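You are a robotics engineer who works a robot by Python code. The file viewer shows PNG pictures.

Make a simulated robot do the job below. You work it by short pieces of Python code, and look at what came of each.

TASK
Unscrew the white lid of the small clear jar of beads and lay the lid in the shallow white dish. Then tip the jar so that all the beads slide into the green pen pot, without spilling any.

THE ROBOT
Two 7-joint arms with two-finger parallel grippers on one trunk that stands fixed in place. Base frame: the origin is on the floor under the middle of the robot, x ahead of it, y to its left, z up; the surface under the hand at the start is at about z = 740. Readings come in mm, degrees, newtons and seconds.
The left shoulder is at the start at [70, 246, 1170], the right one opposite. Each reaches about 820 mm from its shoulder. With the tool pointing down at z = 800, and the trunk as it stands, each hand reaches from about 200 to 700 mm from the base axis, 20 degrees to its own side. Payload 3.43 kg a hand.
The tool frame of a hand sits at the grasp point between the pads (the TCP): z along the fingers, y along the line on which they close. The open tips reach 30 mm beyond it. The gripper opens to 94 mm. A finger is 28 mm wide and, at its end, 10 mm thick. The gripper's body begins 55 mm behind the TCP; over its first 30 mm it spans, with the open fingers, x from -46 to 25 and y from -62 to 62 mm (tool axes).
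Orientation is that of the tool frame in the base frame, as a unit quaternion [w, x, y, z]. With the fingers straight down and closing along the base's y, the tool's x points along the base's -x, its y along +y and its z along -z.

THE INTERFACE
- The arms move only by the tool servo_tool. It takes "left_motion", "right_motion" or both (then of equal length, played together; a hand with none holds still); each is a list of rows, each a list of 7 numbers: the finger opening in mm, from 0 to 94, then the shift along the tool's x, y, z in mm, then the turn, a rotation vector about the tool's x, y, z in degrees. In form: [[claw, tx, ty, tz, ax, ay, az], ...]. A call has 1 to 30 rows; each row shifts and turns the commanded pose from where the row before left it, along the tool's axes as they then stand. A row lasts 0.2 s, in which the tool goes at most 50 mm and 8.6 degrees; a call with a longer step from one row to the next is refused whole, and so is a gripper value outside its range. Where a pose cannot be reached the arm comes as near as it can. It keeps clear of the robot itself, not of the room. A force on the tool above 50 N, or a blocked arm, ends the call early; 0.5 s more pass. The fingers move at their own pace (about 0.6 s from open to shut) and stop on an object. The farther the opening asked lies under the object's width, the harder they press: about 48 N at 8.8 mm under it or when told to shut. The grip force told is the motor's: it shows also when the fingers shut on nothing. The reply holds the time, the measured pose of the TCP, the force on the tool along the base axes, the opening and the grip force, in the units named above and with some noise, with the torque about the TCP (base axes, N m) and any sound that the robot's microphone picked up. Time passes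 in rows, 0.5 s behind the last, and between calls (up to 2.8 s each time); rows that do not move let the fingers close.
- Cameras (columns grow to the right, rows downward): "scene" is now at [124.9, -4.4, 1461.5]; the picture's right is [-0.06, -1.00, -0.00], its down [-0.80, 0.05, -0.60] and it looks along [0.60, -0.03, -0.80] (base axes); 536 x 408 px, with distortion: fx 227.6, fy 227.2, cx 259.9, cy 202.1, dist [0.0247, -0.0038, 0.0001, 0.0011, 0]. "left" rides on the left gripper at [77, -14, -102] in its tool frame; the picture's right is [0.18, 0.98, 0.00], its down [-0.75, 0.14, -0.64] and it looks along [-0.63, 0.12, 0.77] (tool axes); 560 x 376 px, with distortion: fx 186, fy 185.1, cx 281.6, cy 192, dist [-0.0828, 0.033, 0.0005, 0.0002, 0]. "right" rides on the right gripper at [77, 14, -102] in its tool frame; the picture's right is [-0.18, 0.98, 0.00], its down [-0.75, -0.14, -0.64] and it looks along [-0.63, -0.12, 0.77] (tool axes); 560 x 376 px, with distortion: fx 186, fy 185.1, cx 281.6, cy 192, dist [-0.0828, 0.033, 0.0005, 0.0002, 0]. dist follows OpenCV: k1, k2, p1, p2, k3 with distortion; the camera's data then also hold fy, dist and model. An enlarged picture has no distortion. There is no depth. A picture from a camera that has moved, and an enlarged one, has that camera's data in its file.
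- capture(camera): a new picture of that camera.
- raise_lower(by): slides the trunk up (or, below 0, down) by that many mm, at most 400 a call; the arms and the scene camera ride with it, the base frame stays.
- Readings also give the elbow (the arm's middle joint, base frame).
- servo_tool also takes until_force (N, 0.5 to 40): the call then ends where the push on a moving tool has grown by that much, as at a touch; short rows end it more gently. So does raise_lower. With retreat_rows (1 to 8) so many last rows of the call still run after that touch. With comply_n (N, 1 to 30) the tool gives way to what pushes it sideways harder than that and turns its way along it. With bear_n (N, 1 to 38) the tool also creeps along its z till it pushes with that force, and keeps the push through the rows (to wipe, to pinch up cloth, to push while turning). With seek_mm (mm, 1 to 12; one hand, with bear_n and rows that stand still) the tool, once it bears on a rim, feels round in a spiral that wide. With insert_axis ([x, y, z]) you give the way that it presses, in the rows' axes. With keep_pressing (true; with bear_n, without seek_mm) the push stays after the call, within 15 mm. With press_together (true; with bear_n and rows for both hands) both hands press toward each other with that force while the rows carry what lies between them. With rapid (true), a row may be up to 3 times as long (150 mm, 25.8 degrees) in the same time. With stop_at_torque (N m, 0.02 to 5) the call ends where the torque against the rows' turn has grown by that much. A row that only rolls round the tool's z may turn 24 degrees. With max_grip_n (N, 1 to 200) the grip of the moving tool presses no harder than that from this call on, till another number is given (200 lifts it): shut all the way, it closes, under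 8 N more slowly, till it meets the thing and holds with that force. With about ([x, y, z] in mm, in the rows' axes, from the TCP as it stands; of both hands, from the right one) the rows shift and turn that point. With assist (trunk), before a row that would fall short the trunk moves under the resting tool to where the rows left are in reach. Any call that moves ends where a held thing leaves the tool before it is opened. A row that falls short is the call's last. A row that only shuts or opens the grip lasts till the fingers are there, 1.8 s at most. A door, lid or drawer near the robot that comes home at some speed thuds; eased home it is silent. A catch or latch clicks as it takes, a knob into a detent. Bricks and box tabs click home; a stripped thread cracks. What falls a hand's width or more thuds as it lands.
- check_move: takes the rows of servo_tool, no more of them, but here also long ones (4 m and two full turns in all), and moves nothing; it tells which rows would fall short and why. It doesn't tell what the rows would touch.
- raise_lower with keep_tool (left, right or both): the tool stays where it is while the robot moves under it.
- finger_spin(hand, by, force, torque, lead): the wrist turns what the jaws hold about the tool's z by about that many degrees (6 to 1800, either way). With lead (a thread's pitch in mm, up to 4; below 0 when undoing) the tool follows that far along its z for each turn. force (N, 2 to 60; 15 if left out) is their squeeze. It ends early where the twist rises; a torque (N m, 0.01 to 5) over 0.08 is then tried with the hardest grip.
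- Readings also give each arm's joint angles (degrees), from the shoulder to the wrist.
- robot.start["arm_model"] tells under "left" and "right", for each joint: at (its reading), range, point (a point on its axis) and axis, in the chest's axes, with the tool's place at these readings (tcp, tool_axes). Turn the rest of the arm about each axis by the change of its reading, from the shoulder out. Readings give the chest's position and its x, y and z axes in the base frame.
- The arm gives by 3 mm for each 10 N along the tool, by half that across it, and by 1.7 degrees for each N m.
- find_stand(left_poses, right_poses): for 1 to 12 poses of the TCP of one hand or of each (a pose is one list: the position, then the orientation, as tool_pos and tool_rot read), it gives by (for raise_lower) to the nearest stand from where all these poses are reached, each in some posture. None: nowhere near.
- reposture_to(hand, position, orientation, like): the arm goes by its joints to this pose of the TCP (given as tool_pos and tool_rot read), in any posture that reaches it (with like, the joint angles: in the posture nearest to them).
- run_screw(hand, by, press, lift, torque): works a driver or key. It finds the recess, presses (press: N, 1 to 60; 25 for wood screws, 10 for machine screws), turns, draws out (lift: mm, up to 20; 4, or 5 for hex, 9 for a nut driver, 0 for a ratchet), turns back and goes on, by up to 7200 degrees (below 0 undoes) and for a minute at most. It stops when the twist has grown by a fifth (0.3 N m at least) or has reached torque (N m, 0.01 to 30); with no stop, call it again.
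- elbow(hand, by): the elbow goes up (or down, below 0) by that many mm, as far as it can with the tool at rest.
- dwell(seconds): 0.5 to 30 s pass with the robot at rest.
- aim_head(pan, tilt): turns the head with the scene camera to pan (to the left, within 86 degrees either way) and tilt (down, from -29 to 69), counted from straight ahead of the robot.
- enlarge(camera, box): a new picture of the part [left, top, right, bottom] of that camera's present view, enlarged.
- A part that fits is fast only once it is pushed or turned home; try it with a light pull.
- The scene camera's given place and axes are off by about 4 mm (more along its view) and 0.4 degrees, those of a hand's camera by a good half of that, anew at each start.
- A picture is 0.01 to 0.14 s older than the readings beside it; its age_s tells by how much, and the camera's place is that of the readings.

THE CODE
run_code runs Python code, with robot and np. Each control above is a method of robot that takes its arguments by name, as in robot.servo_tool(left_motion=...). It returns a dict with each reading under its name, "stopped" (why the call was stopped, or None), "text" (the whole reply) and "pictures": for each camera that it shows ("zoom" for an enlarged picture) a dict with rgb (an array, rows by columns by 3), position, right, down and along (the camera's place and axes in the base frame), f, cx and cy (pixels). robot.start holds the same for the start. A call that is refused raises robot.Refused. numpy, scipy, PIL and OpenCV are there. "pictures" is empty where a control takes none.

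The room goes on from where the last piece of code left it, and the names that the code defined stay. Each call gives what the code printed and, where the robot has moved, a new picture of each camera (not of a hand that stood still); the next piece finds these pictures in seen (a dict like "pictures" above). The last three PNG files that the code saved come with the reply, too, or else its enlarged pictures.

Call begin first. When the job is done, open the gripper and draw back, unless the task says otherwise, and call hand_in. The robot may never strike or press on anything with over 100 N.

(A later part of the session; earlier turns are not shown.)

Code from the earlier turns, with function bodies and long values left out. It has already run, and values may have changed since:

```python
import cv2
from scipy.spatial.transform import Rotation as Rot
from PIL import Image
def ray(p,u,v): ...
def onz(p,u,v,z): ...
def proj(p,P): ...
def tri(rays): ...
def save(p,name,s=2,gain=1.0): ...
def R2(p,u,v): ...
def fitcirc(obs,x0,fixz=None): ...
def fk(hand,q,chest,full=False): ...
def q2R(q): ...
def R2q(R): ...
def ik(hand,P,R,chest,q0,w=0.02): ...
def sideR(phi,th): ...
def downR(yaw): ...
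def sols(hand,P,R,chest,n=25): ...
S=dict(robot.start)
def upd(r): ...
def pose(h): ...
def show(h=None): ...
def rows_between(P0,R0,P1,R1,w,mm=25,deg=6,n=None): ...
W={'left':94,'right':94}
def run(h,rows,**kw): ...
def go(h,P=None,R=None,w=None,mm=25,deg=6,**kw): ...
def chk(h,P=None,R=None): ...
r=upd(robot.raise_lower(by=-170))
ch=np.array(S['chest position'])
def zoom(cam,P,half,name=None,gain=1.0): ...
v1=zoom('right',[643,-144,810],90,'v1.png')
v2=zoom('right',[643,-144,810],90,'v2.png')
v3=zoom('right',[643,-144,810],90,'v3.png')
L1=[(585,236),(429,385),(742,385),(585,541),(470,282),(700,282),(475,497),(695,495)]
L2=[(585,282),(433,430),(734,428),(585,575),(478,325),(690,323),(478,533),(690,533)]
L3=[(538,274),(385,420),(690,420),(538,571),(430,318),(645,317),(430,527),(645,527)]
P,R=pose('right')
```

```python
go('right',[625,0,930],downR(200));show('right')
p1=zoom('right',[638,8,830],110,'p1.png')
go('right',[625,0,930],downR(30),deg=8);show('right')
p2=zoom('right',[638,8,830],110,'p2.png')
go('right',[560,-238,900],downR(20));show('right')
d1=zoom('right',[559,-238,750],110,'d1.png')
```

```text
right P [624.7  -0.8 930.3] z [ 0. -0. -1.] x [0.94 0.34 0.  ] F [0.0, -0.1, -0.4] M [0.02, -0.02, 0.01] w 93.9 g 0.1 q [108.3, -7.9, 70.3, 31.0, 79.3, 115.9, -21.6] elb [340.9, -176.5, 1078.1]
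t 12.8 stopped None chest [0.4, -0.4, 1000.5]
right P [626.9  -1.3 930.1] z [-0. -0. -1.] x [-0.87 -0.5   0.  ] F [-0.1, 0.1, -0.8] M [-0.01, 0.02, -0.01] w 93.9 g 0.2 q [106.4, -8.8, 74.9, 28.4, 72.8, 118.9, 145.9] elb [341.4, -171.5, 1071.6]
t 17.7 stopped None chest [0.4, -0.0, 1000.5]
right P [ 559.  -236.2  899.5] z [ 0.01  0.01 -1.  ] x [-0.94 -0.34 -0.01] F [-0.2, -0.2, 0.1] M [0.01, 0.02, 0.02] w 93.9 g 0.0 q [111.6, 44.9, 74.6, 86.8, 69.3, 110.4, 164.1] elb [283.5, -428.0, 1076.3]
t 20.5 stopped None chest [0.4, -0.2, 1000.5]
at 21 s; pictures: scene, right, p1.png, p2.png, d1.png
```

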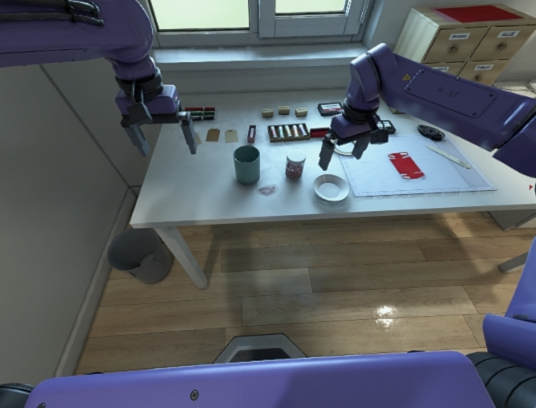

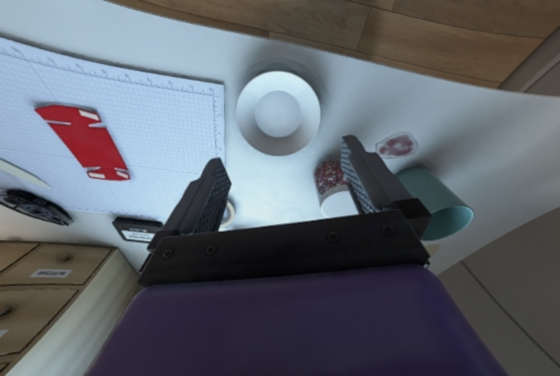

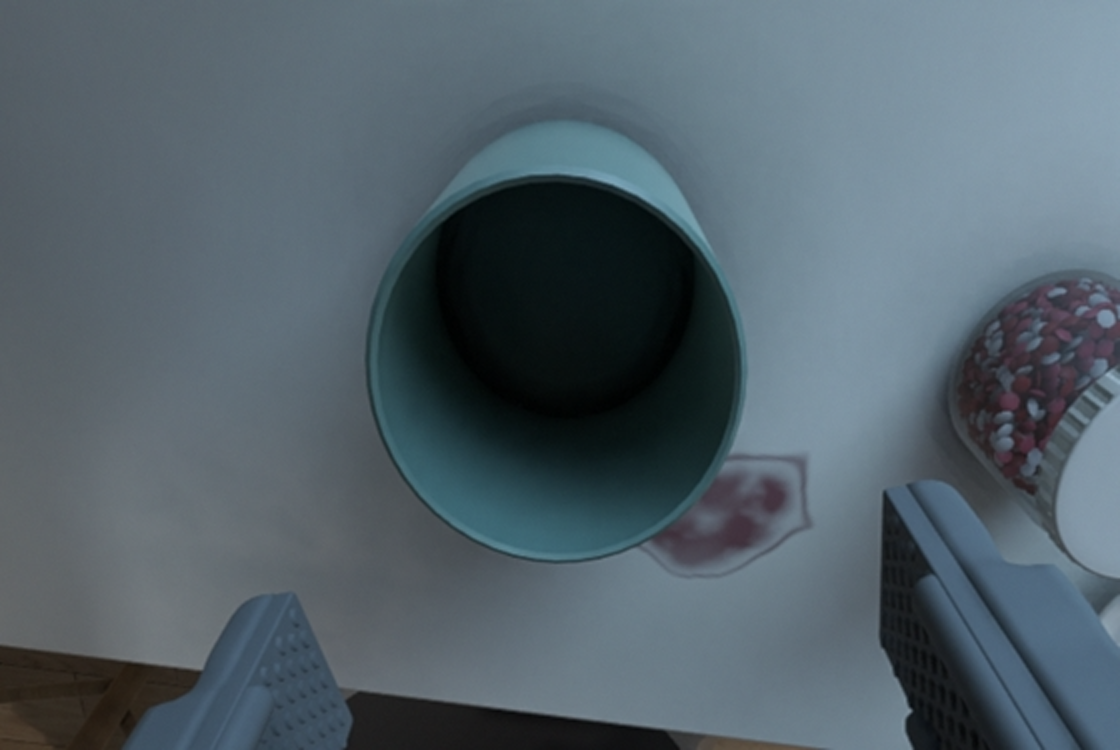

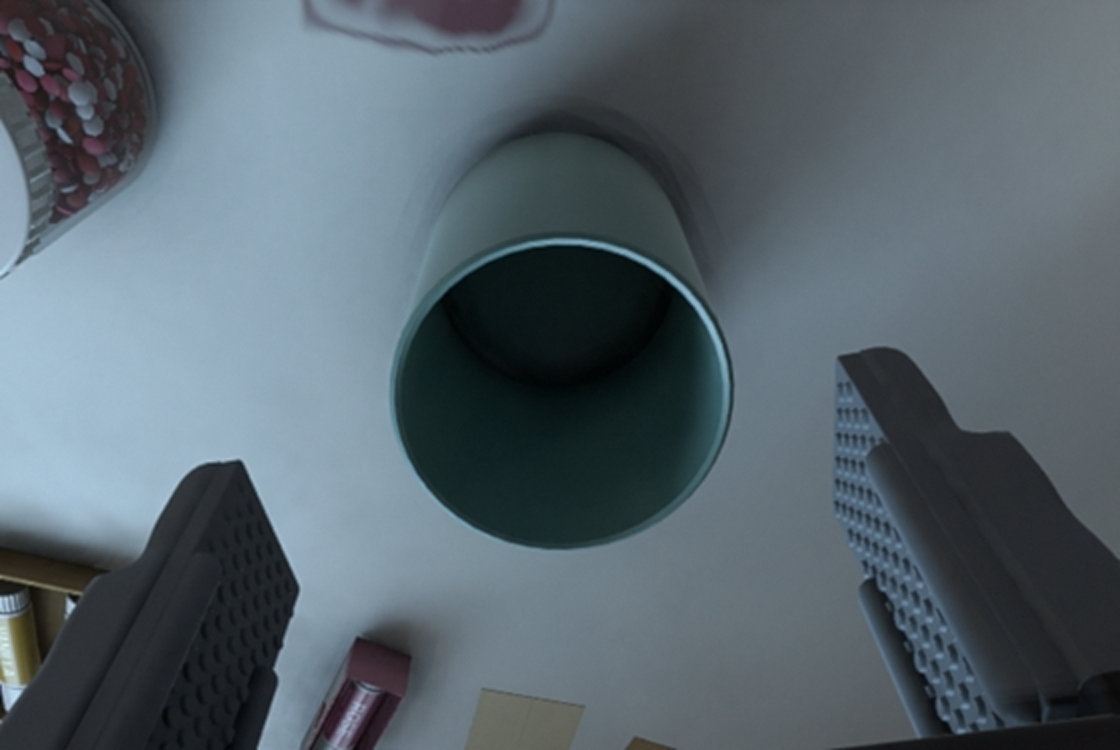

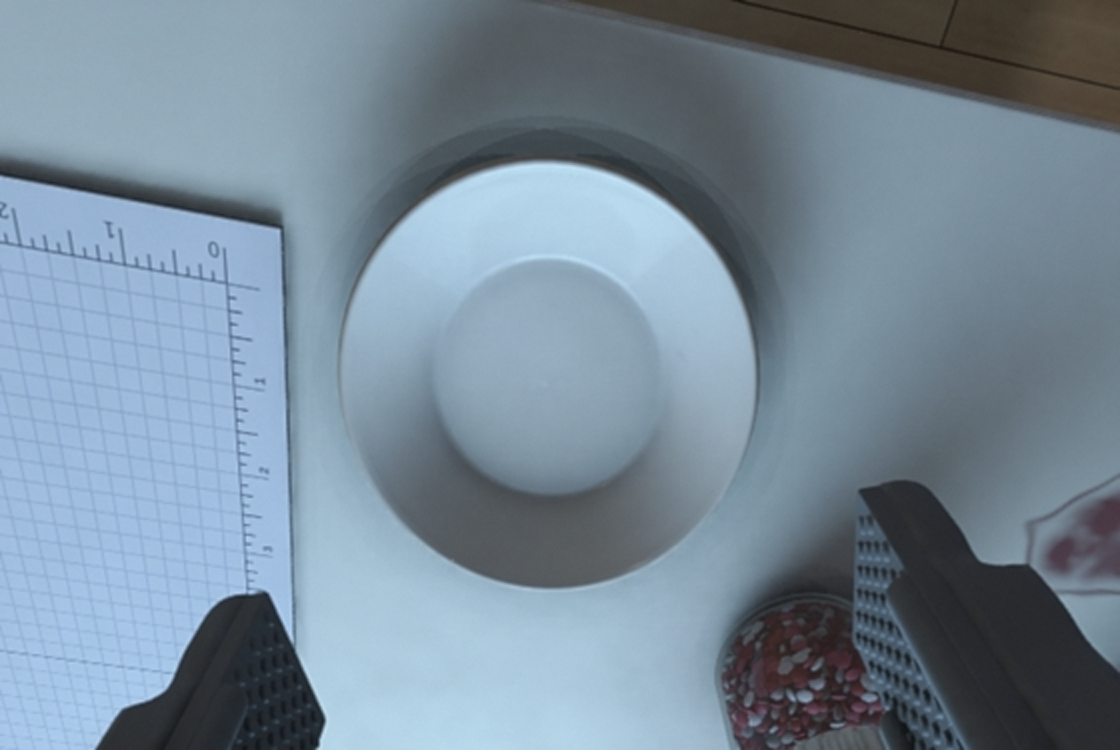

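```python
PA=[(555,174),(366,360),(747,365),(558,563),(425,215),(690,222),(425,510),(690,510)]
PB=[(560,236),(390,390),(734,385),(560,550),(440,280),(685,277),(440,503),(685,500)]
print('pot',fitcirc([(p1,PA),(p2,PB)],[640,5,840,39]))
DA=[(545,158),(339,375),(760,372),(552,590),(400,220),(700,222),(400,522),(700,525)]
DB=[(660,680),(880,496),(700,580),(780,520),(672,745)]
DC=[(828,0),(1030,179),(900,130),(960,166),(1115,168)]
print('dish rim',fitcirc([(d1,DA),(v3,DB),(v2,DC)],[560,-240,765,54]))
print('dish floor',fitcirc([(d1,[(548,258),(433,375),(662,372),(550,495)]),(v3,[(737,645),(855,552),(840,731),(775,580),(770,710)])],[560,-240,745,30]))
go('right',[639,-140,880],downR(20),w=0)
go('right',[639,-140,872],downR(20),w=0);show('right')
r=run('right',[[0,0,0,2,0,0,0]]*14,until_force=2.5);show('right')
```

```text
pot (array([639.8 ,   9.23, 837.73,  40.08]), np.float64(0.5014020653133244))
dish rim (array([ 559.27, -240.85,  762.42,   54.47]), np.float64(0.3812120914399628))
dish floor (array([ 559.79, -241.83,  746.07,   31.2 ]), np.float64(0.637393256738244))
right P [ 639.9 -138.3  872.9] z [-0.   -0.01 -1.  ] x [-0.94 -0.34  0.01] F [-0.2, 0.3, 0.0] M [-0.01, 0.0, 0.0] w 0.1 g 37.5 q [103.4, 17.4, 75.4, 54.1, 71.4, 108.7, 160.0] elb [348.7, -306.7, 1056.6]
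t 23.0 stopped None chest [0.5, 0.1, 1000.5]
STOPPED stopped in row 11 (right hand): the force on the tool changed by as much as was asked; the commanded pose now lies on the row's line, as far along as the tool got
right P [ 640.  -138.2  855.3] z [-0.   -0.01 -1.  ] x [-0.94 -0.34  0.01] F [-0.3, 0.3, 0.1] M [0.06, -0.02, -0.01] w 0.1 g 37.4 q [101.7, 17.9, 75.6, 54.9, 71.2, 106.7, 161.3] elb [348.3, -305.7, 1050.1]
t 25.7 stopped stopped in row 11 (right hand): the force on the tool changed by as much as was asked; the commanded pose now lies on the row's line, as far along as the tool got chest [0.3, -0.1, 1000.5]
at 26 s; pictures: scene, right
```

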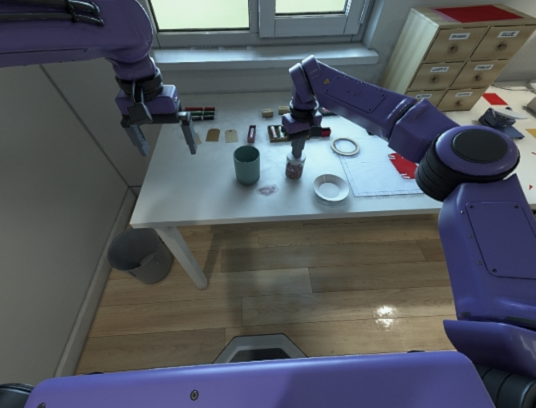

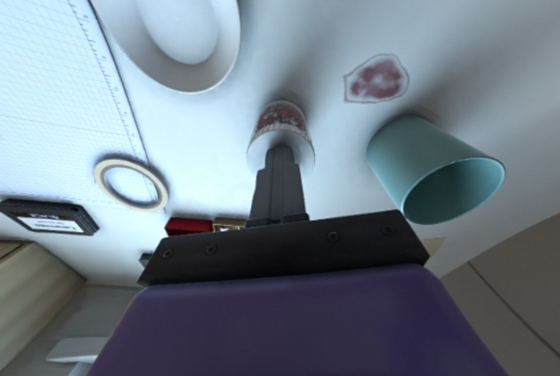

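```python
go('right',[639,-140,930],downR(20),w=0)
go('right',[610,-280,950],downR(30),w=94)
JAR=np.array([639.,-140.3]);POT=np.array([639.8,9.2]);DISH=np.array([559.5,-241.3])
RG=sideR(-25,12)
ch=np.array(S['chest position'])
Pa=np.array([540,20,960.])
qa,e=ik('left',Pa,RG,ch,np.array([75,20,95,100,-15,55,60.]));print(qa,e,fk('left',qa,ch,True)[2][3])
q0=np.array(S['left_joint angles'])
for t in np.linspace(0,1,11):
    P,R,pts=fk('left',q0+(qa-q0)*t,ch,True);print(round(t,1),P.round(0),R[:,2].round(2),pts[3].round(0),pts[5].round(0))
```

```text
[ 80.54  43.53  98.82 126.62  -5.94  70.26  56.4 ] 0.004603781159962403 [297.9  424.53 967.2 ]
0.0 [525. 175. 985.] [ 0. -0. -1.] [ 226.  316. 1236.] [ 525.  175. 1175.]
0.1 [521.  99. 942.] [-0.   -0.26 -0.96] [ 251.  327. 1214.] [ 522.  149. 1126.]
0.2 [511.  29. 920.] [ 0.   -0.5  -0.86] [ 273.  337. 1189.] [ 511.  125. 1085.]
0.3 [501. -29. 917.] [ 0.03 -0.7  -0.71] [ 290.  347. 1162.] [ 495.  105. 1053.]
0.4 [494. -70. 928.] [ 0.1  -0.84 -0.53] [ 304.  358. 1134.] [ 475.   89. 1029.]
0.5 [495. -94. 946.] [ 0.21 -0.91 -0.36] [ 313.  369. 1105.] [ 455.   79. 1013.]
0.6 [503. -99. 964.] [ 0.36 -0.91 -0.21] [ 318.  380. 1075.] [ 435.   74. 1004.]
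0.7 [516. -88. 978.] [ 0.52 -0.85 -0.11] [ 319.  391. 1046.] [417.  73. 999.]
0.8 [529. -61. 983.] [ 0.68 -0.73 -0.08] [ 315.  402. 1018.] [400.  78. 998.]
0.9 [538. -24. 976.] [ 0.81 -0.58 -0.11] [308. 413. 992.] [385.  87. 998.]
1.0 [540.  20. 960.] [ 0.89 -0.41 -0.21] [298. 425. 967.] [372.  99. 999.]
at 29 s; pictures: scene, right
```

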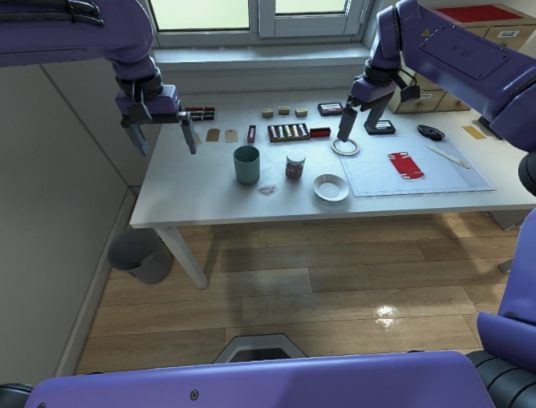

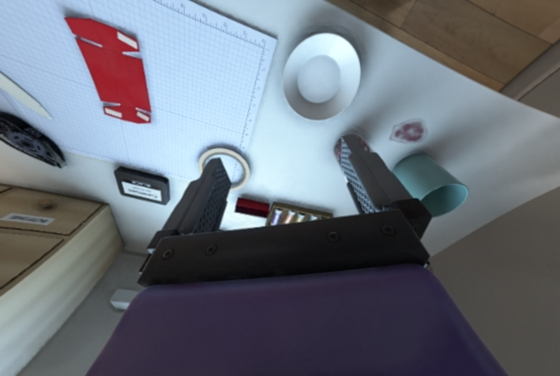

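```python
r=upd(robot.reposture_to(hand='left',position=Pa.tolist(),orientation=R2q(RG),like=qa.tolist()));show('left')
PG=np.r_[JAR,778]-RG[:,2]*8
print('PG',PG)
Ppre=PG-np.r_[RG[:2,2],0]*90+[0,0,40]
chk('left',Ppre,RG)
go('left',Ppre+[0,0,80],RG);show('left')
go('left',Ppre,RG);show('left')
```

```text
left P [539.8  20.6 960.4] z [ 0.89 -0.41 -0.2 ] x [ 0.19 -0.09  0.98] F [0.1, -0.4, 0.6] M [0.0, 0.03, 0.05] w 94.1 g 0.0 q [84.2, 43.8, 96.1, 126.6, -5.0, 69.8, 58.7] elb [297.3, 425.8, 977.6]
t 32.4 stopped None chest [-0.5, -0.8, 995.6]
PG [ 631.91 -136.99  779.66]
every row is in reach
left P [551.2 -97.8 898.3] z [ 0.89 -0.41 -0.2 ] x [ 0.19 -0.09  0.98] F [-0.3, 0.7, -0.9] M [-0.05, -0.03, 0.01] w 94.1 g 0.0 q [80.3, 19.0, 89.2, 108.1, -18.8, 76.4, 63.9] elb [350.7, 310.2, 947.4]
t 34.2 stopped None chest [-0.5, -0.6, 995.6]
left P [ 552.4 -101.8  821. ] z [ 0.88 -0.42 -0.21] x [ 0.19 -0.09  0.98] F [-0.6, -0.5, 0.0] M [-0.01, 0.04, -0.02] w 94.1 g 0.1 q [72.3, 18.0, 84.7, 103.2, -28.3, 71.8, 70.7] elb [340.9, 309.7, 906.2]
t 35.5 stopped None chest [-0.4, -0.8, 996.0]
at 36 s; pictures: scene, left
```

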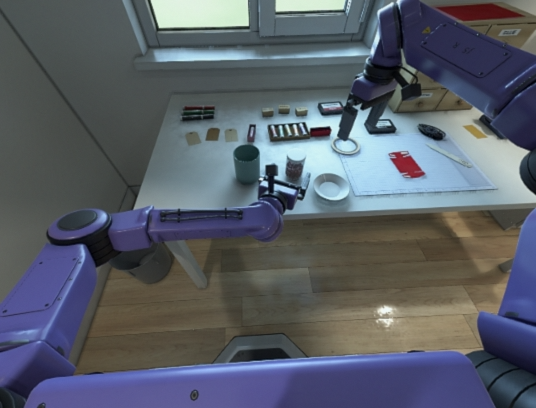

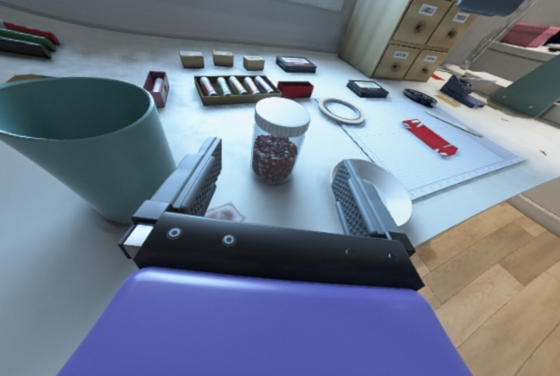

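```python
j1=zoom('left',[639,-140,785],75,'j1.png',1.2)
def overlay(p,circles,name,gain=1.2,s=2):
    im=cv2.resize(np.clip(p['rgb']*gain,0,255).astype(np.uint8),None,fx=s,fy=s,interpolation=cv2.INTER_CUBIC)
    for C,n,rad,col in circles:
        n=np.array(n,float);a=np.cross(n,[1,0.1,0.2]);a/=np.linalg.norm(a);b=np.cross(n,a)
        t=np.linspace(0,2*np.pi,60,endpoint=False)
        for u,v in (proj(p,np.array(C)+rad*(np.outer(np.cos(t),a)+np.outer(np.sin(t),b)))+.5)*s-.5:
            if abs(u)<5000 and abs(v)<5000: cv2.circle(im,(int(round(u)),int(round(v))),1,col,-1)
    Image.fromarray(im).save(name)
Z=[0,0,1]
overlay(j1,[(np.r_[JAR,825],Z,28,(255,0,0)),(np.r_[JAR,811],Z,28,(0,255,0)),(np.r_[JAR,740],Z,28,(255,255,0))],'j1o.png')
g=zoom('right',[530,-90,800],110,'g.png',1.3)
```

```text
at 36 s; pictures: j1.png, j1o.png, g.png
```

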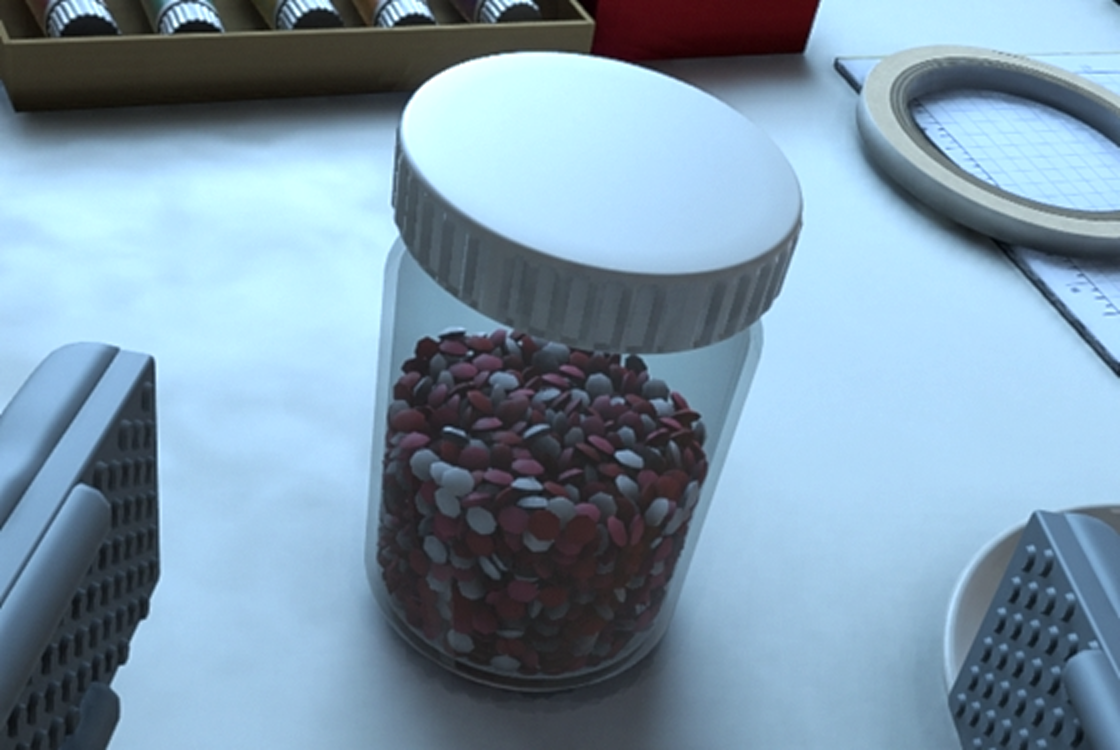

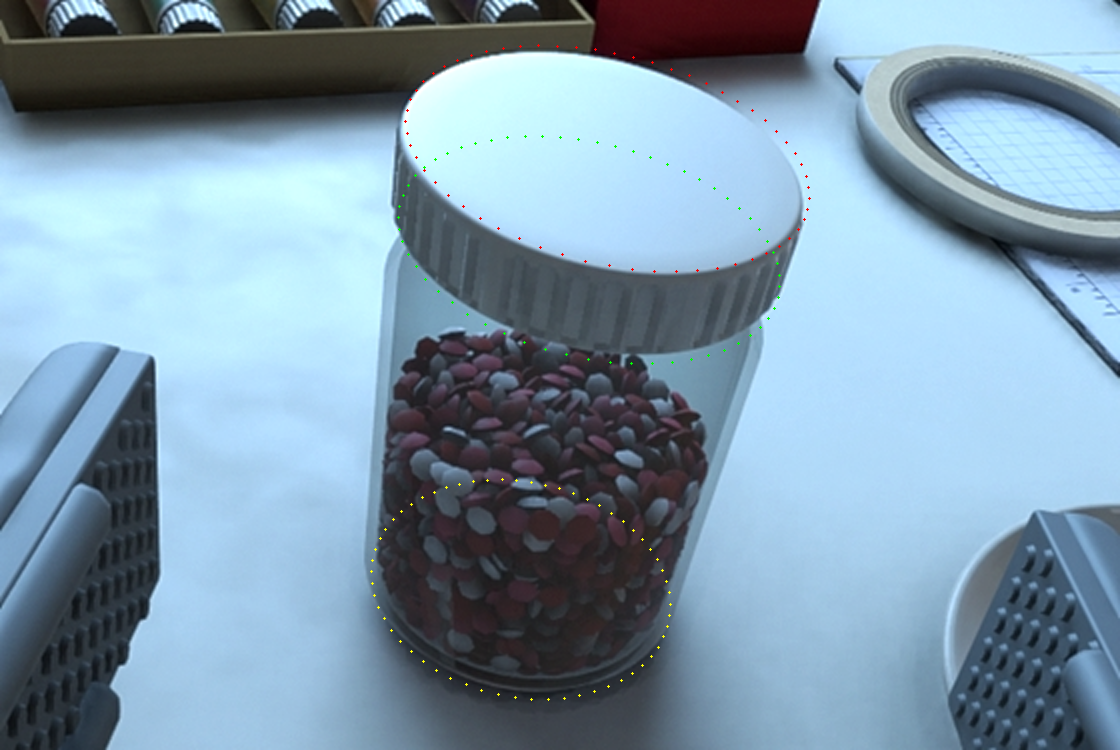

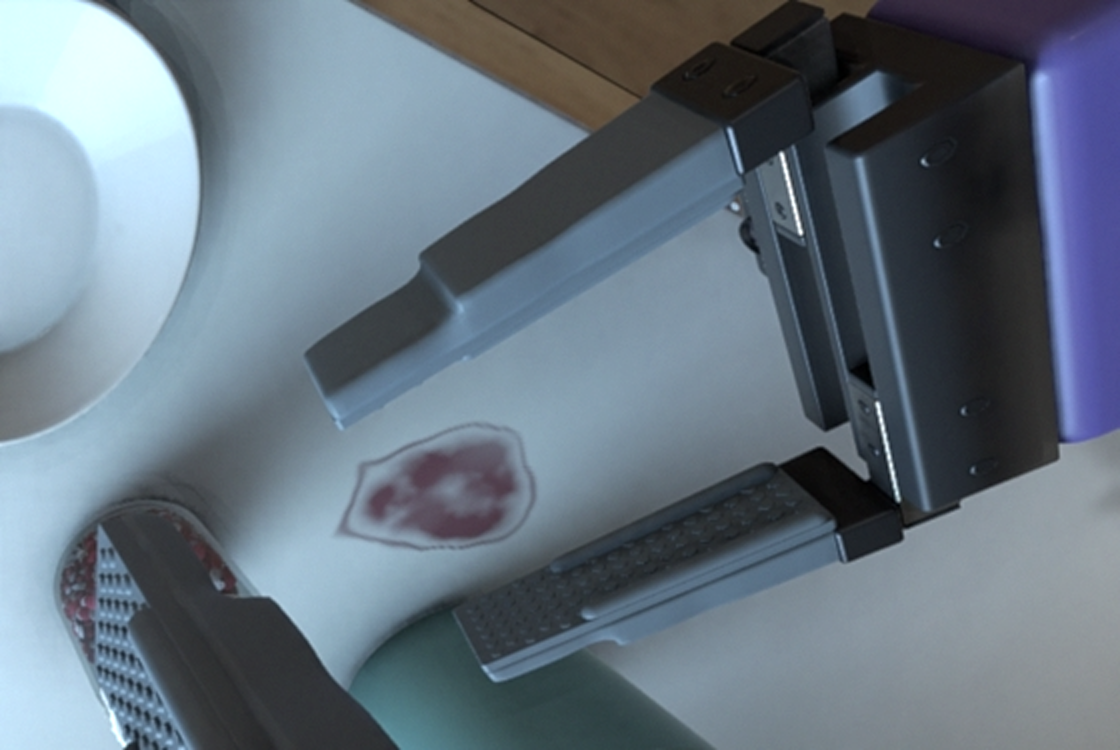

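```python
PG=np.r_[JAR+[0,0.3],781]-RG[:,2]*6
dirh=np.r_[RG[:2,2],0];dirh/=np.linalg.norm(dirh)
go('left',PG-dirh*62+[0,0,8],RG,w=82,mm=15);show('left')
go('left',PG,RG,w=82,mm=8,until_force=5);show('left')
upd(robot.dwell(seconds=0.5));show('left');print(PG)
j2=zoom('left',[639,-140,785],130,'j2.png',1.2)
```

```text
left P [ 578.7 -110.8  789.3] z [ 0.89 -0.41 -0.21] x [ 0.2  -0.09  0.98] F [-0.4, 0.0, -0.3] M [0.0, 0.02, 0.0] w 82.2 g 0.2 q [69.5, 14.2, 84.1, 93.9, -30.2, 66.3, 74.9] elb [340.7, 290.2, 890.5]
t 36.6 stopped None chest [-0.3, -0.9, 995.9]
left P [ 633.7 -136.9  781.8] z [ 0.89 -0.41 -0.2 ] x [ 0.18 -0.09  0.98] F [0.2, 0.5, 0.9] M [0.01, -0.02, 0.0] w 82.2 g 0.1 q [69.4, 5.6, 85.9, 76.1, -26.9, 55.1, 78.8] elb [341.9, 247.8, 891.9]
t 39.5 stopped None chest [-0.4, -0.8, 995.9]
left P [ 633.5 -137.2  782. ] z [ 0.89 -0.41 -0.2 ] x [ 0.18 -0.09  0.98] F [-0.1, -0.5, -0.5] M [0.01, -0.02, 0.02] w 82.2 g 0.0 q [69.4, 5.6, 85.9, 76.1, -26.9, 55.1, 78.8] elb [341.9, 247.8, 891.9]
t 40.0 stopped None chest [-0.4, -0.8, 995.9]
[ 633.68 -137.52  782.25]
at 40 s; pictures: scene, left, j2.png
```

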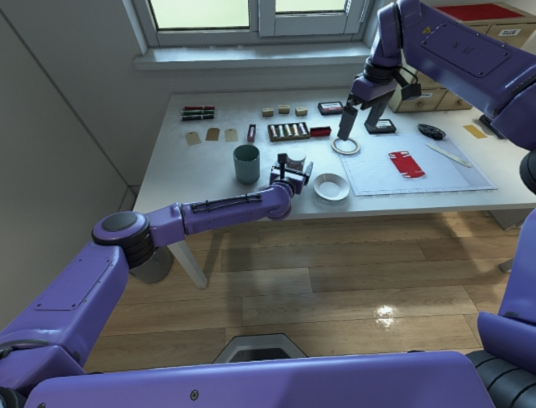

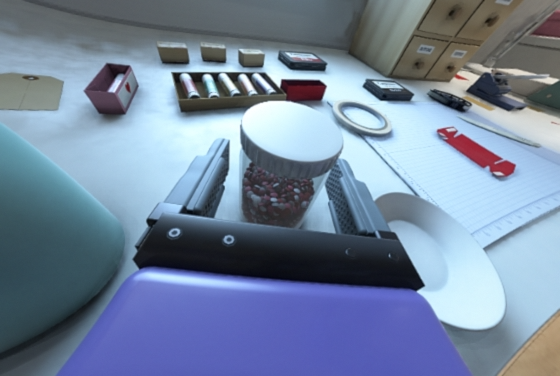

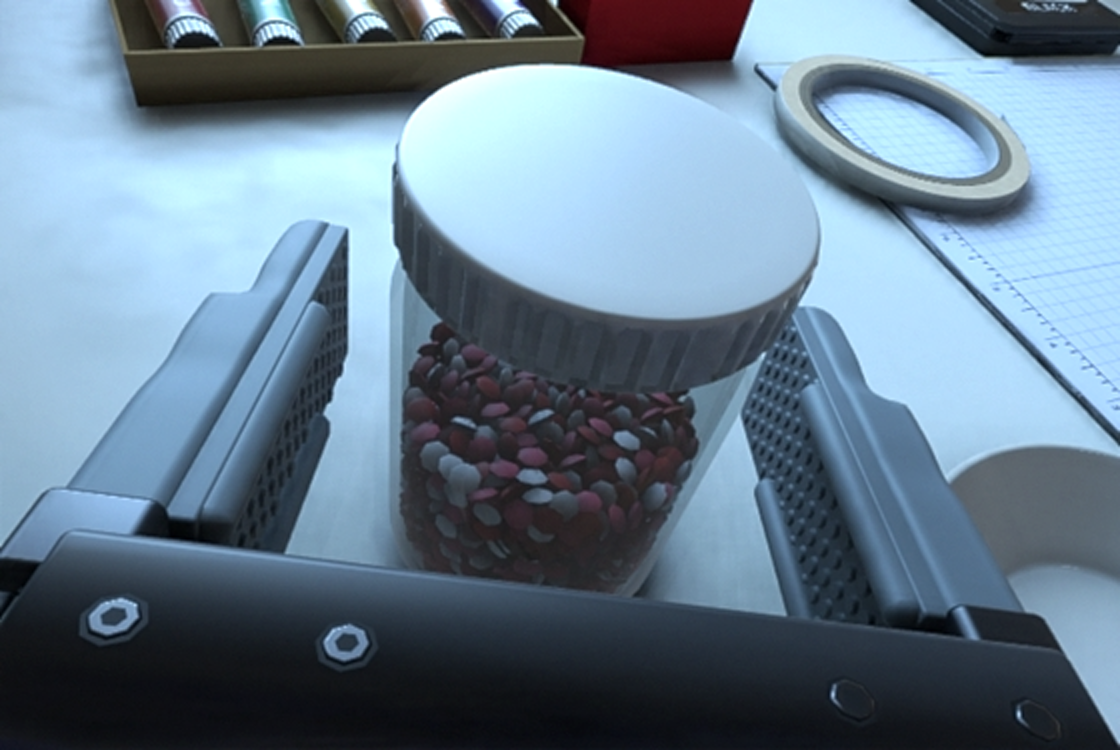

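```python
run('left',[[w,0,0,0,0,0,0] for w in (76,70,66,62,58,54,50,46,46,46)]);show('left')
chk('right',np.r_[JAR,900],downR(20))
go('right',np.r_[JAR,950],downR(20),w=80)
go('right',np.r_[JAR,885],downR(20),w=80);show()
chk('right',np.r_[JAR,844],downR(20))
v4=zoom('right',np.r_[JAR,820],110,'v4.png')
```

```text
left P [ 633.  -138.6  780.3] z [ 0.89 -0.41 -0.21] x [ 0.19 -0.09  0.98] F [-1.2, 0.1, 0.3] M [-0.05, 0.0, -0.01] w 59.7 g 48.5 q [69.3, 5.5, 85.8, 76.0, -26.9, 55.0, 78.9] elb [341.9, 247.8, 891.9]
t 42.5 stopped None chest [-0.5, -0.8, 995.9]
every row is in reach
left P [ 633.  -138.7  780.3] z [ 0.89 -0.41 -0.21] x [ 0.19 -0.09  0.98] F [0.2, -0.3, 1.0] M [-0.01, -0.04, 0.01] w 59.7 g 47.3 q [69.3, 5.5, 85.8, 76.0, -27.0, 55.0, 78.9] elb [341.9, 247.8, 891.9]
right P [ 639.7 -140.3  885.1] z [ 0.  0. -1.] x [-0.94 -0.35 -0.  ] F [0.1, 0.0, 0.1] M [0.04, -0.04, 0.01] w 79.7 g 0.1 q [105.1, 17.4, 75.0, 53.3, 72.2, 109.8, 158.4] elb [344.7, -305.7, 1062.4]
t 45.3 stopped None chest [-0.5, -0.7, 996.0]
every row is in reach
at 45 s; pictures: scene, right, left, v4.png
```

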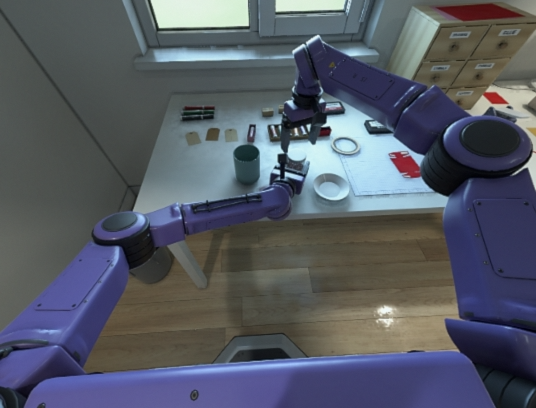

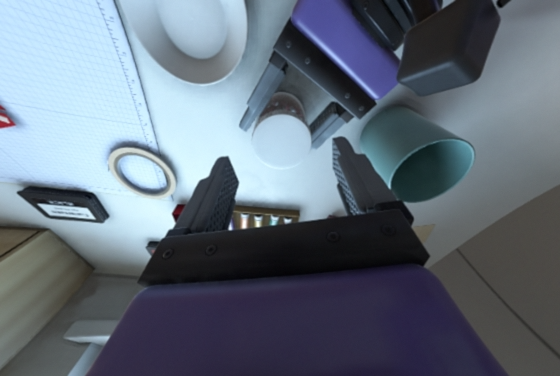

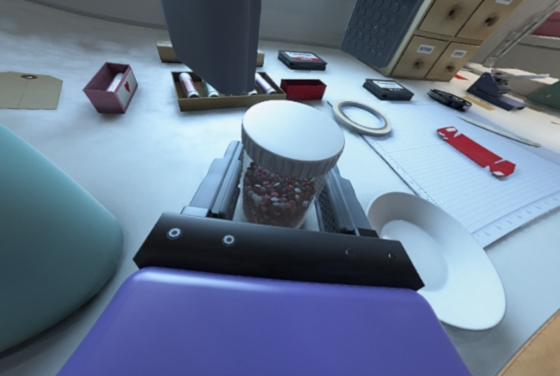

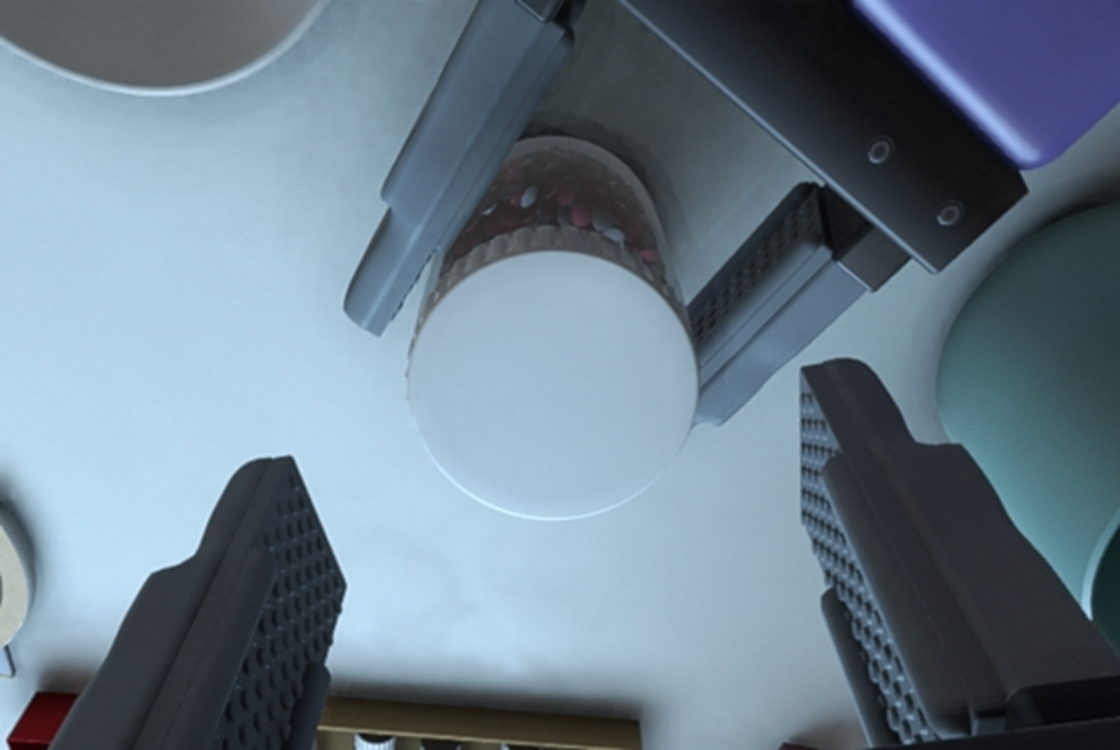

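```python
L4=[(553,251),(409,385),(698,385),(553,519),(450,292),(655,290),(452,480),(655,481)]
c=fitcirc([(v4,L4)],[640,-140,824,28],fixz=824.3);print(c)
LC=c[0][:2]
go('right',np.r_[LC,860],downR(20),w=76,mm=10)
go('right',np.r_[LC,844],downR(20),w=76,mm=4,until_force=4)
upd(robot.dwell(seconds=0.5));show()
print(robot.check_move(right_motion=[[56,0,0,0,0,0,-20]]*15)['text'])
j3=zoom('left',np.r_[JAR,815],110,'j3.png',1.2)
```

```text
(array([ 639.43, -141.5 ,  824.  ,   27.86]), np.float64(0.11909680754418532))
left P [ 633.  -138.6  780.3] z [ 0.89 -0.41 -0.21] x [ 0.19 -0.09  0.98] F [-0.4, -0.7, 1.0] M [-0.03, 0.01, 0.03] w 59.7 g 47.6 q [69.3, 5.5, 85.8, 76.0, -26.9, 55.0, 78.9] elb [341.9, 247.8, 891.9]
right P [ 638.7 -140.2  843.4] z [-0.01 -0.01 -1.  ] x [-0.94 -0.34  0.01] F [1.0, 0.1, -0.8] M [-0.02, -0.03, 0.03] w 76.0 g 0.1 q [101.3, 18.1, 75.1, 55.1, 71.7, 105.9, 161.9] elb [352.0, -309.7, 1045.2]
t 48.0 stopped None chest [-0.5, -0.8, 995.9]
every row is in reach
at 48 s; pictures: scene, right, j3.png
```

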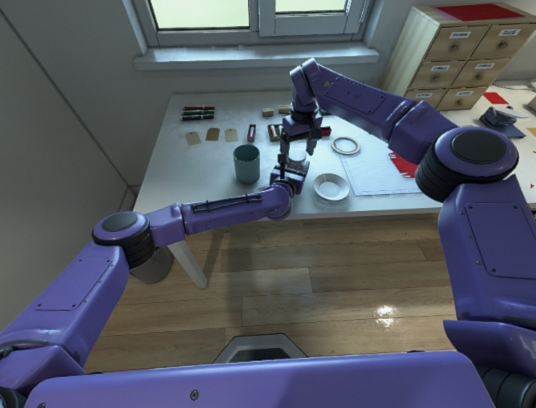

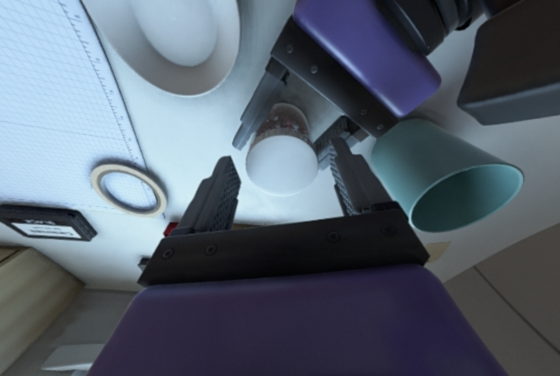

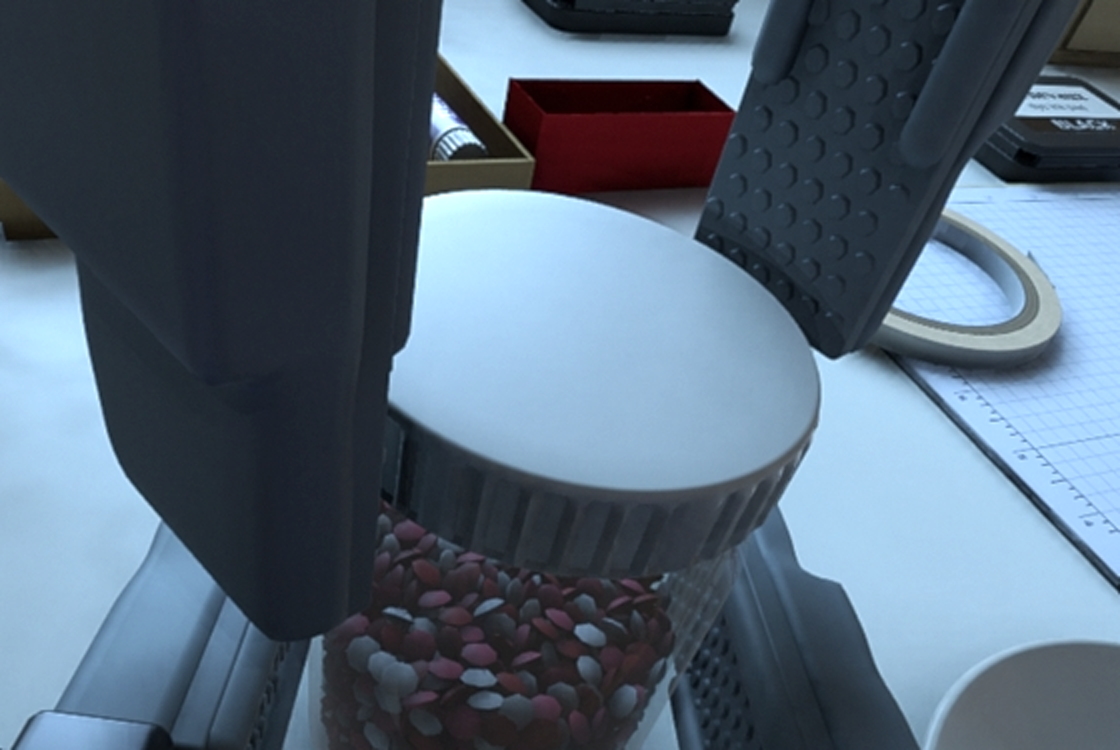

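```python
P,R=pose('right');d=R.T@np.array([0.6,-1.1,0])
run('right',[[76,*d,0,0,0]]+[[w,0,0,0,0,0,0] for w in (70,64,60,56,52,48,44,44,44)]);show()
for i in range(2):
    r=run('right',[[44,0,0,-0.033,0,0,-4]]*3+[[44,0,0,0,0,0,0]]*2);show();print([l for l in r['text'].split('\n') if 'sound' in l or 'hear' in l])
```

```text
left P [ 633.  -138.9  781.8] z [ 0.89 -0.41 -0.2 ] x [ 0.18 -0.09  0.98] F [0.2, -2.8, 0.4] M [0.07, -0.01, 0.0] w 59.7 g 47.7 q [69.4, 5.4, 85.8, 75.9, -26.9, 55.1, 78.7] elb [340.1, 245.5, 891.3]
right P [ 638.7 -142.2  845. ] z [-0.01  0.   -1.  ] x [-0.94 -0.34  0.01] F [0.2, 2.6, 0.6] M [0.06, -0.02, -0.03] w 56.0 g 47.5 q [101.2, 18.5, 75.3, 55.3, 71.8, 105.7, 161.8] elb [344.7, -312.5, 1043.2]
t 50.2 stopped None chest [-0.5, -0.8, 995.9]
left P [ 630.9 -138.2  781.4] z [ 0.9  -0.39 -0.21] x [ 0.19 -0.09  0.98] F [-3.9, -1.6, 2.2] M [0.01, -0.03, 0.75] w 58.3 g 42.7 q [69.4, 5.0, 85.6, 75.9, -27.3, 57.1, 78.3] elb [342.8, 240.9, 893.7]
right P [ 639.7 -143.6  844.5] z [-0. -0. -1.] x [-0.87 -0.5   0.  ] F [3.2, 2.1, -0.3] M [0.02, -0.21, -0.76] w 56.0 g 47.2 q [101.4, 18.2, 74.6, 54.8, 72.4, 105.4, 151.4] elb [351.5, -311.0, 1046.3]
t 51.4 stopped None chest [-0.6, -0.8, 996.0]
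[]
left P [ 630.8 -138.1  781.4] z [ 0.89 -0.4  -0.21] x [ 0.19 -0.09  0.98] F [-4.1, -0.7, 0.7] M [-0.01, -0.02, 0.49] w 58.4 g 42.4 q [69.4, 5.2, 85.7, 76.1, -27.1, 56.5, 78.5] elb [341.6, 240.6, 893.9]
right P [ 640.  -143.8  844.6] z [-0. -0. -1.] x [-0.74 -0.68  0.  ] F [3.1, 0.0, 0.0] M [-0.01, -0.21, -0.51] w 56.0 g 47.6 q [101.8, 18.1, 74.0, 54.7, 73.1, 105.0, 138.9] elb [348.3, -308.7, 1050.0]
t 52.4 stopped None chest [-0.6, -0.7, 995.9]
[]
at 52 s; pictures: scene, right
```

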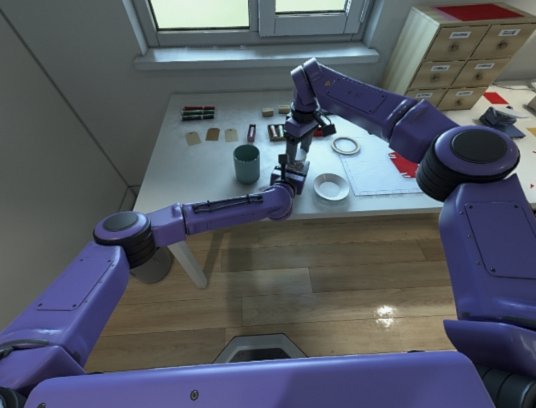

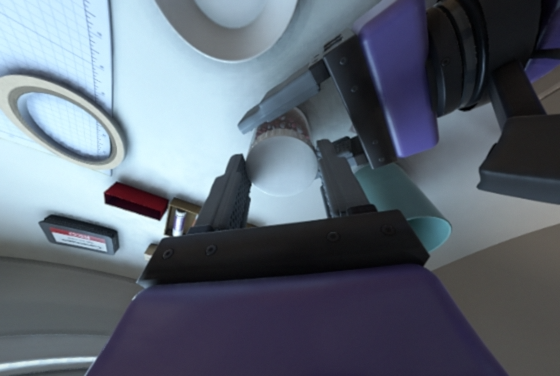

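```python
def brief():
    print('L',S['left_tool_pos'],S['left_contact_force'],S['left_moment'],S['left_width'],'| R',S['right_tool_pos'],S['right_contact_force'],S['right_moment'],S['right_width'],S['right_joint angles'][6],S['stopped'])
for i in range(3):
    r=run('right',[[44,0,0,-0.05,0,0,-6]]*4+[[44,0,0,0,0,0,0]]*2);brief()
j4=zoom('left',np.r_[JAR,815],110,'j4.png',1.2)
```

```text
L [630.5, -138.2, 781.4] [-3.7, -0.8, 0.9] [0.0, -0.07, 0.05] 58.4 | R [639.6, -144.1, 845.0] [5.2, 1.2, -0.2] [0.02, -0.26, -0.06] 56.0 114.8 None
L [630.5, -138.1, 781.3] [-4.6, -0.2, 0.5] [-0.09, -0.02, 0.01] 58.4 | R [641.9, -143.0, 845.1] [4.3, -0.2, -1.3] [-0.02, -0.24, -0.01] 56.0 90.7 None
L [630.4, -138.0, 781.3] [-4.5, 1.0, 1.3] [-0.07, -0.02, 0.09] 58.4 | R [642.0, -142.9, 845.3] [6.1, -0.4, 0.5] [0.04, -0.26, -0.1] 56.0 67.3 None
at 57 s; pictures: scene, right, j4.png
```

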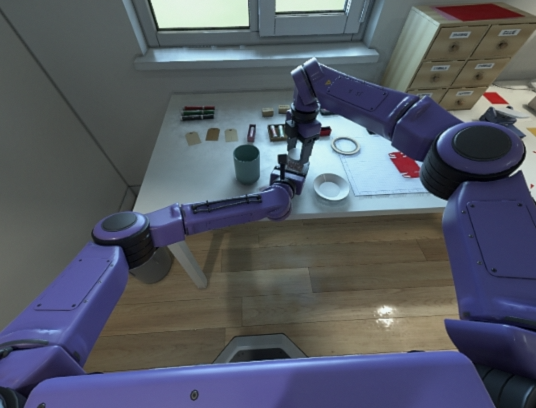

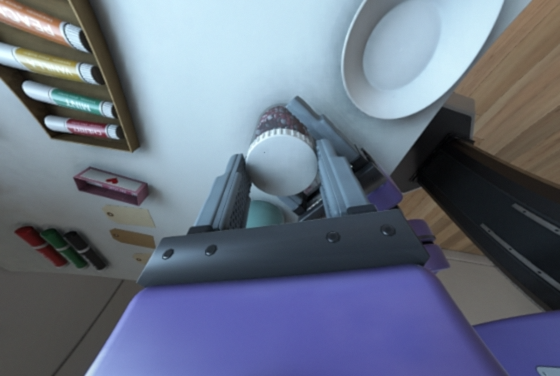

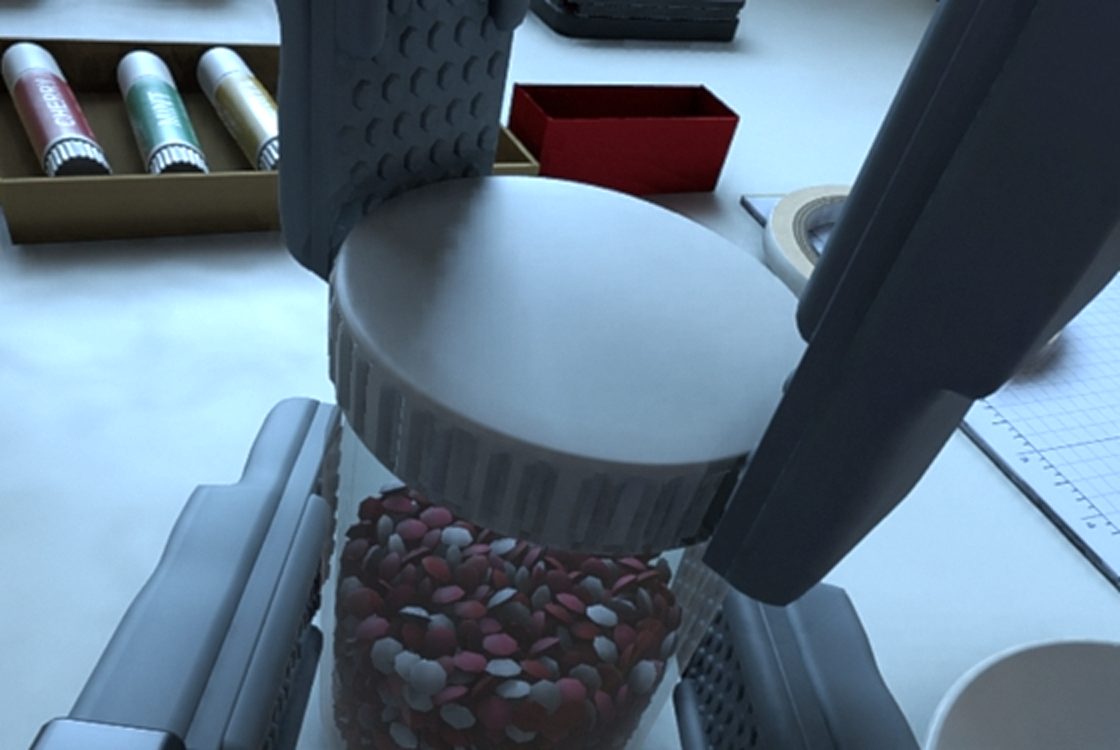

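```python
P,R=pose('right');d=R.T@np.array([1.2,0,0])
run('right',[[44,*d,0,0,0]]+[[44,0,0,0,0,0,0]]*2);brief()
for i in range(5):
    r=run('right',[[44,0,0,-0.075,0,0,-9]]*5+[[44,0,0,0,0,0,0]]*2);brief()
    if r['stopped'] or abs(S['right_contact_force'][2])>12: break
print(r['text'])
j5=zoom('left',np.r_[JAR,815],110,'j5.png',1.2)
```

```text
L [630.7, -138.0, 781.3] [-4.3, 0.3, 0.3] [-0.06, 0.01, -0.01] 58.4 | R [642.4, -142.8, 845.3] [3.1, -0.1, 0.7] [0.02, -0.19, -0.04] 56.0 66.9 None
L [630.4, -138.1, 781.3] [-4.0, 0.3, 1.3] [-0.12, -0.03, 0.01] 58.4 | R [641.5, -143.4, 846.1] [4.5, 2.1, -0.1] [0.15, -0.27, -0.04] 56.0 22.0 None
L [630.9, -138.5, 781.2] [-5.2, -0.2, 1.5] [-0.18, -0.03, 0.02] 58.4 | R [641.4, -142.1, 846.5] [5.0, 1.8, -0.6] [0.25, -0.22, -0.05] 56.0 -23.0 None
L [631.5, -138.3, 781.2] [-2.7, -1.0, 1.7] [-0.1, 0.04, 0.07] 58.4 | R [642.5, -141.9, 848.4] [2.9, 1.4, -0.3] [0.17, -0.22, -0.05] 56.0 -68.6 None
L [631.5, -138.3, 781.3] [-3.0, -1.6, 1.2] [0.0, -0.05, 0.01] 58.4 | R [641.8, -142.1, 848.0] [2.3, 0.4, 0.4] [0.06, -0.09, -0.03] 56.0 -113.4 None
L [632.0, -137.8, 781.3] [-2.5, -0.7, 1.7] [-0.03, -0.09, -0.01] 58.3 | R [642.0, -141.6, 848.5] [3.9, 0.7, -0.1] [0.02, -0.11, 0.01] 56.0 -158.3 None
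time: 65.0
left_tool_pos: [632.0, -137.8, 781.3]
left_tool_rot: [0.135, 0.757, -0.168, 0.617]
left_contact_force: [-2.5, -0.7, 1.7]
left_mean force: [-2.56, -0.81, 1.2]
left_moment: [-0.03, -0.09, -0.01]
left_width: 58.3
left_grasp_force: 40.9
left_joint angles: [69.4, 5.6, 85.7, 76.2, -27.1, 55.2, 78.8]
left_elbow: [339.7, 244.6, 892.4]
right_tool_pos: [642.0, -141.6, 848.5]
right_tool_rot: [0.0, 0.167, 0.986, -0.001]
right_contact_force: [3.9, 0.7, -0.1]
right_mean force: [2.51, 0.25, -0.42]
right_moment: [0.02, -0.11, 0.01]
right_width: 56.0
right_grasp_force: 47.9
right_joint angles: [106.7, 16.3, 64.4, 54.6, 84.2, 100.2, -158.3]
right_elbow: [346.6, -300.6, 1066.3]
right joints allow a turn about the tool's z of: [330.0, -10.0]
trunk travel left (down, up): [-576.0, 264.0]
chest position: [-0.4, -0.8, 995.9]
chest axes: [[1.0, 0.0, -0.0002], [0.0, 1.0, 0.0001], [0.0002, -0.0001, 1.0]]
head pan, tilt: [-3.3, 53.1]
at 65 s; pictures: scene, right, j5.png
```

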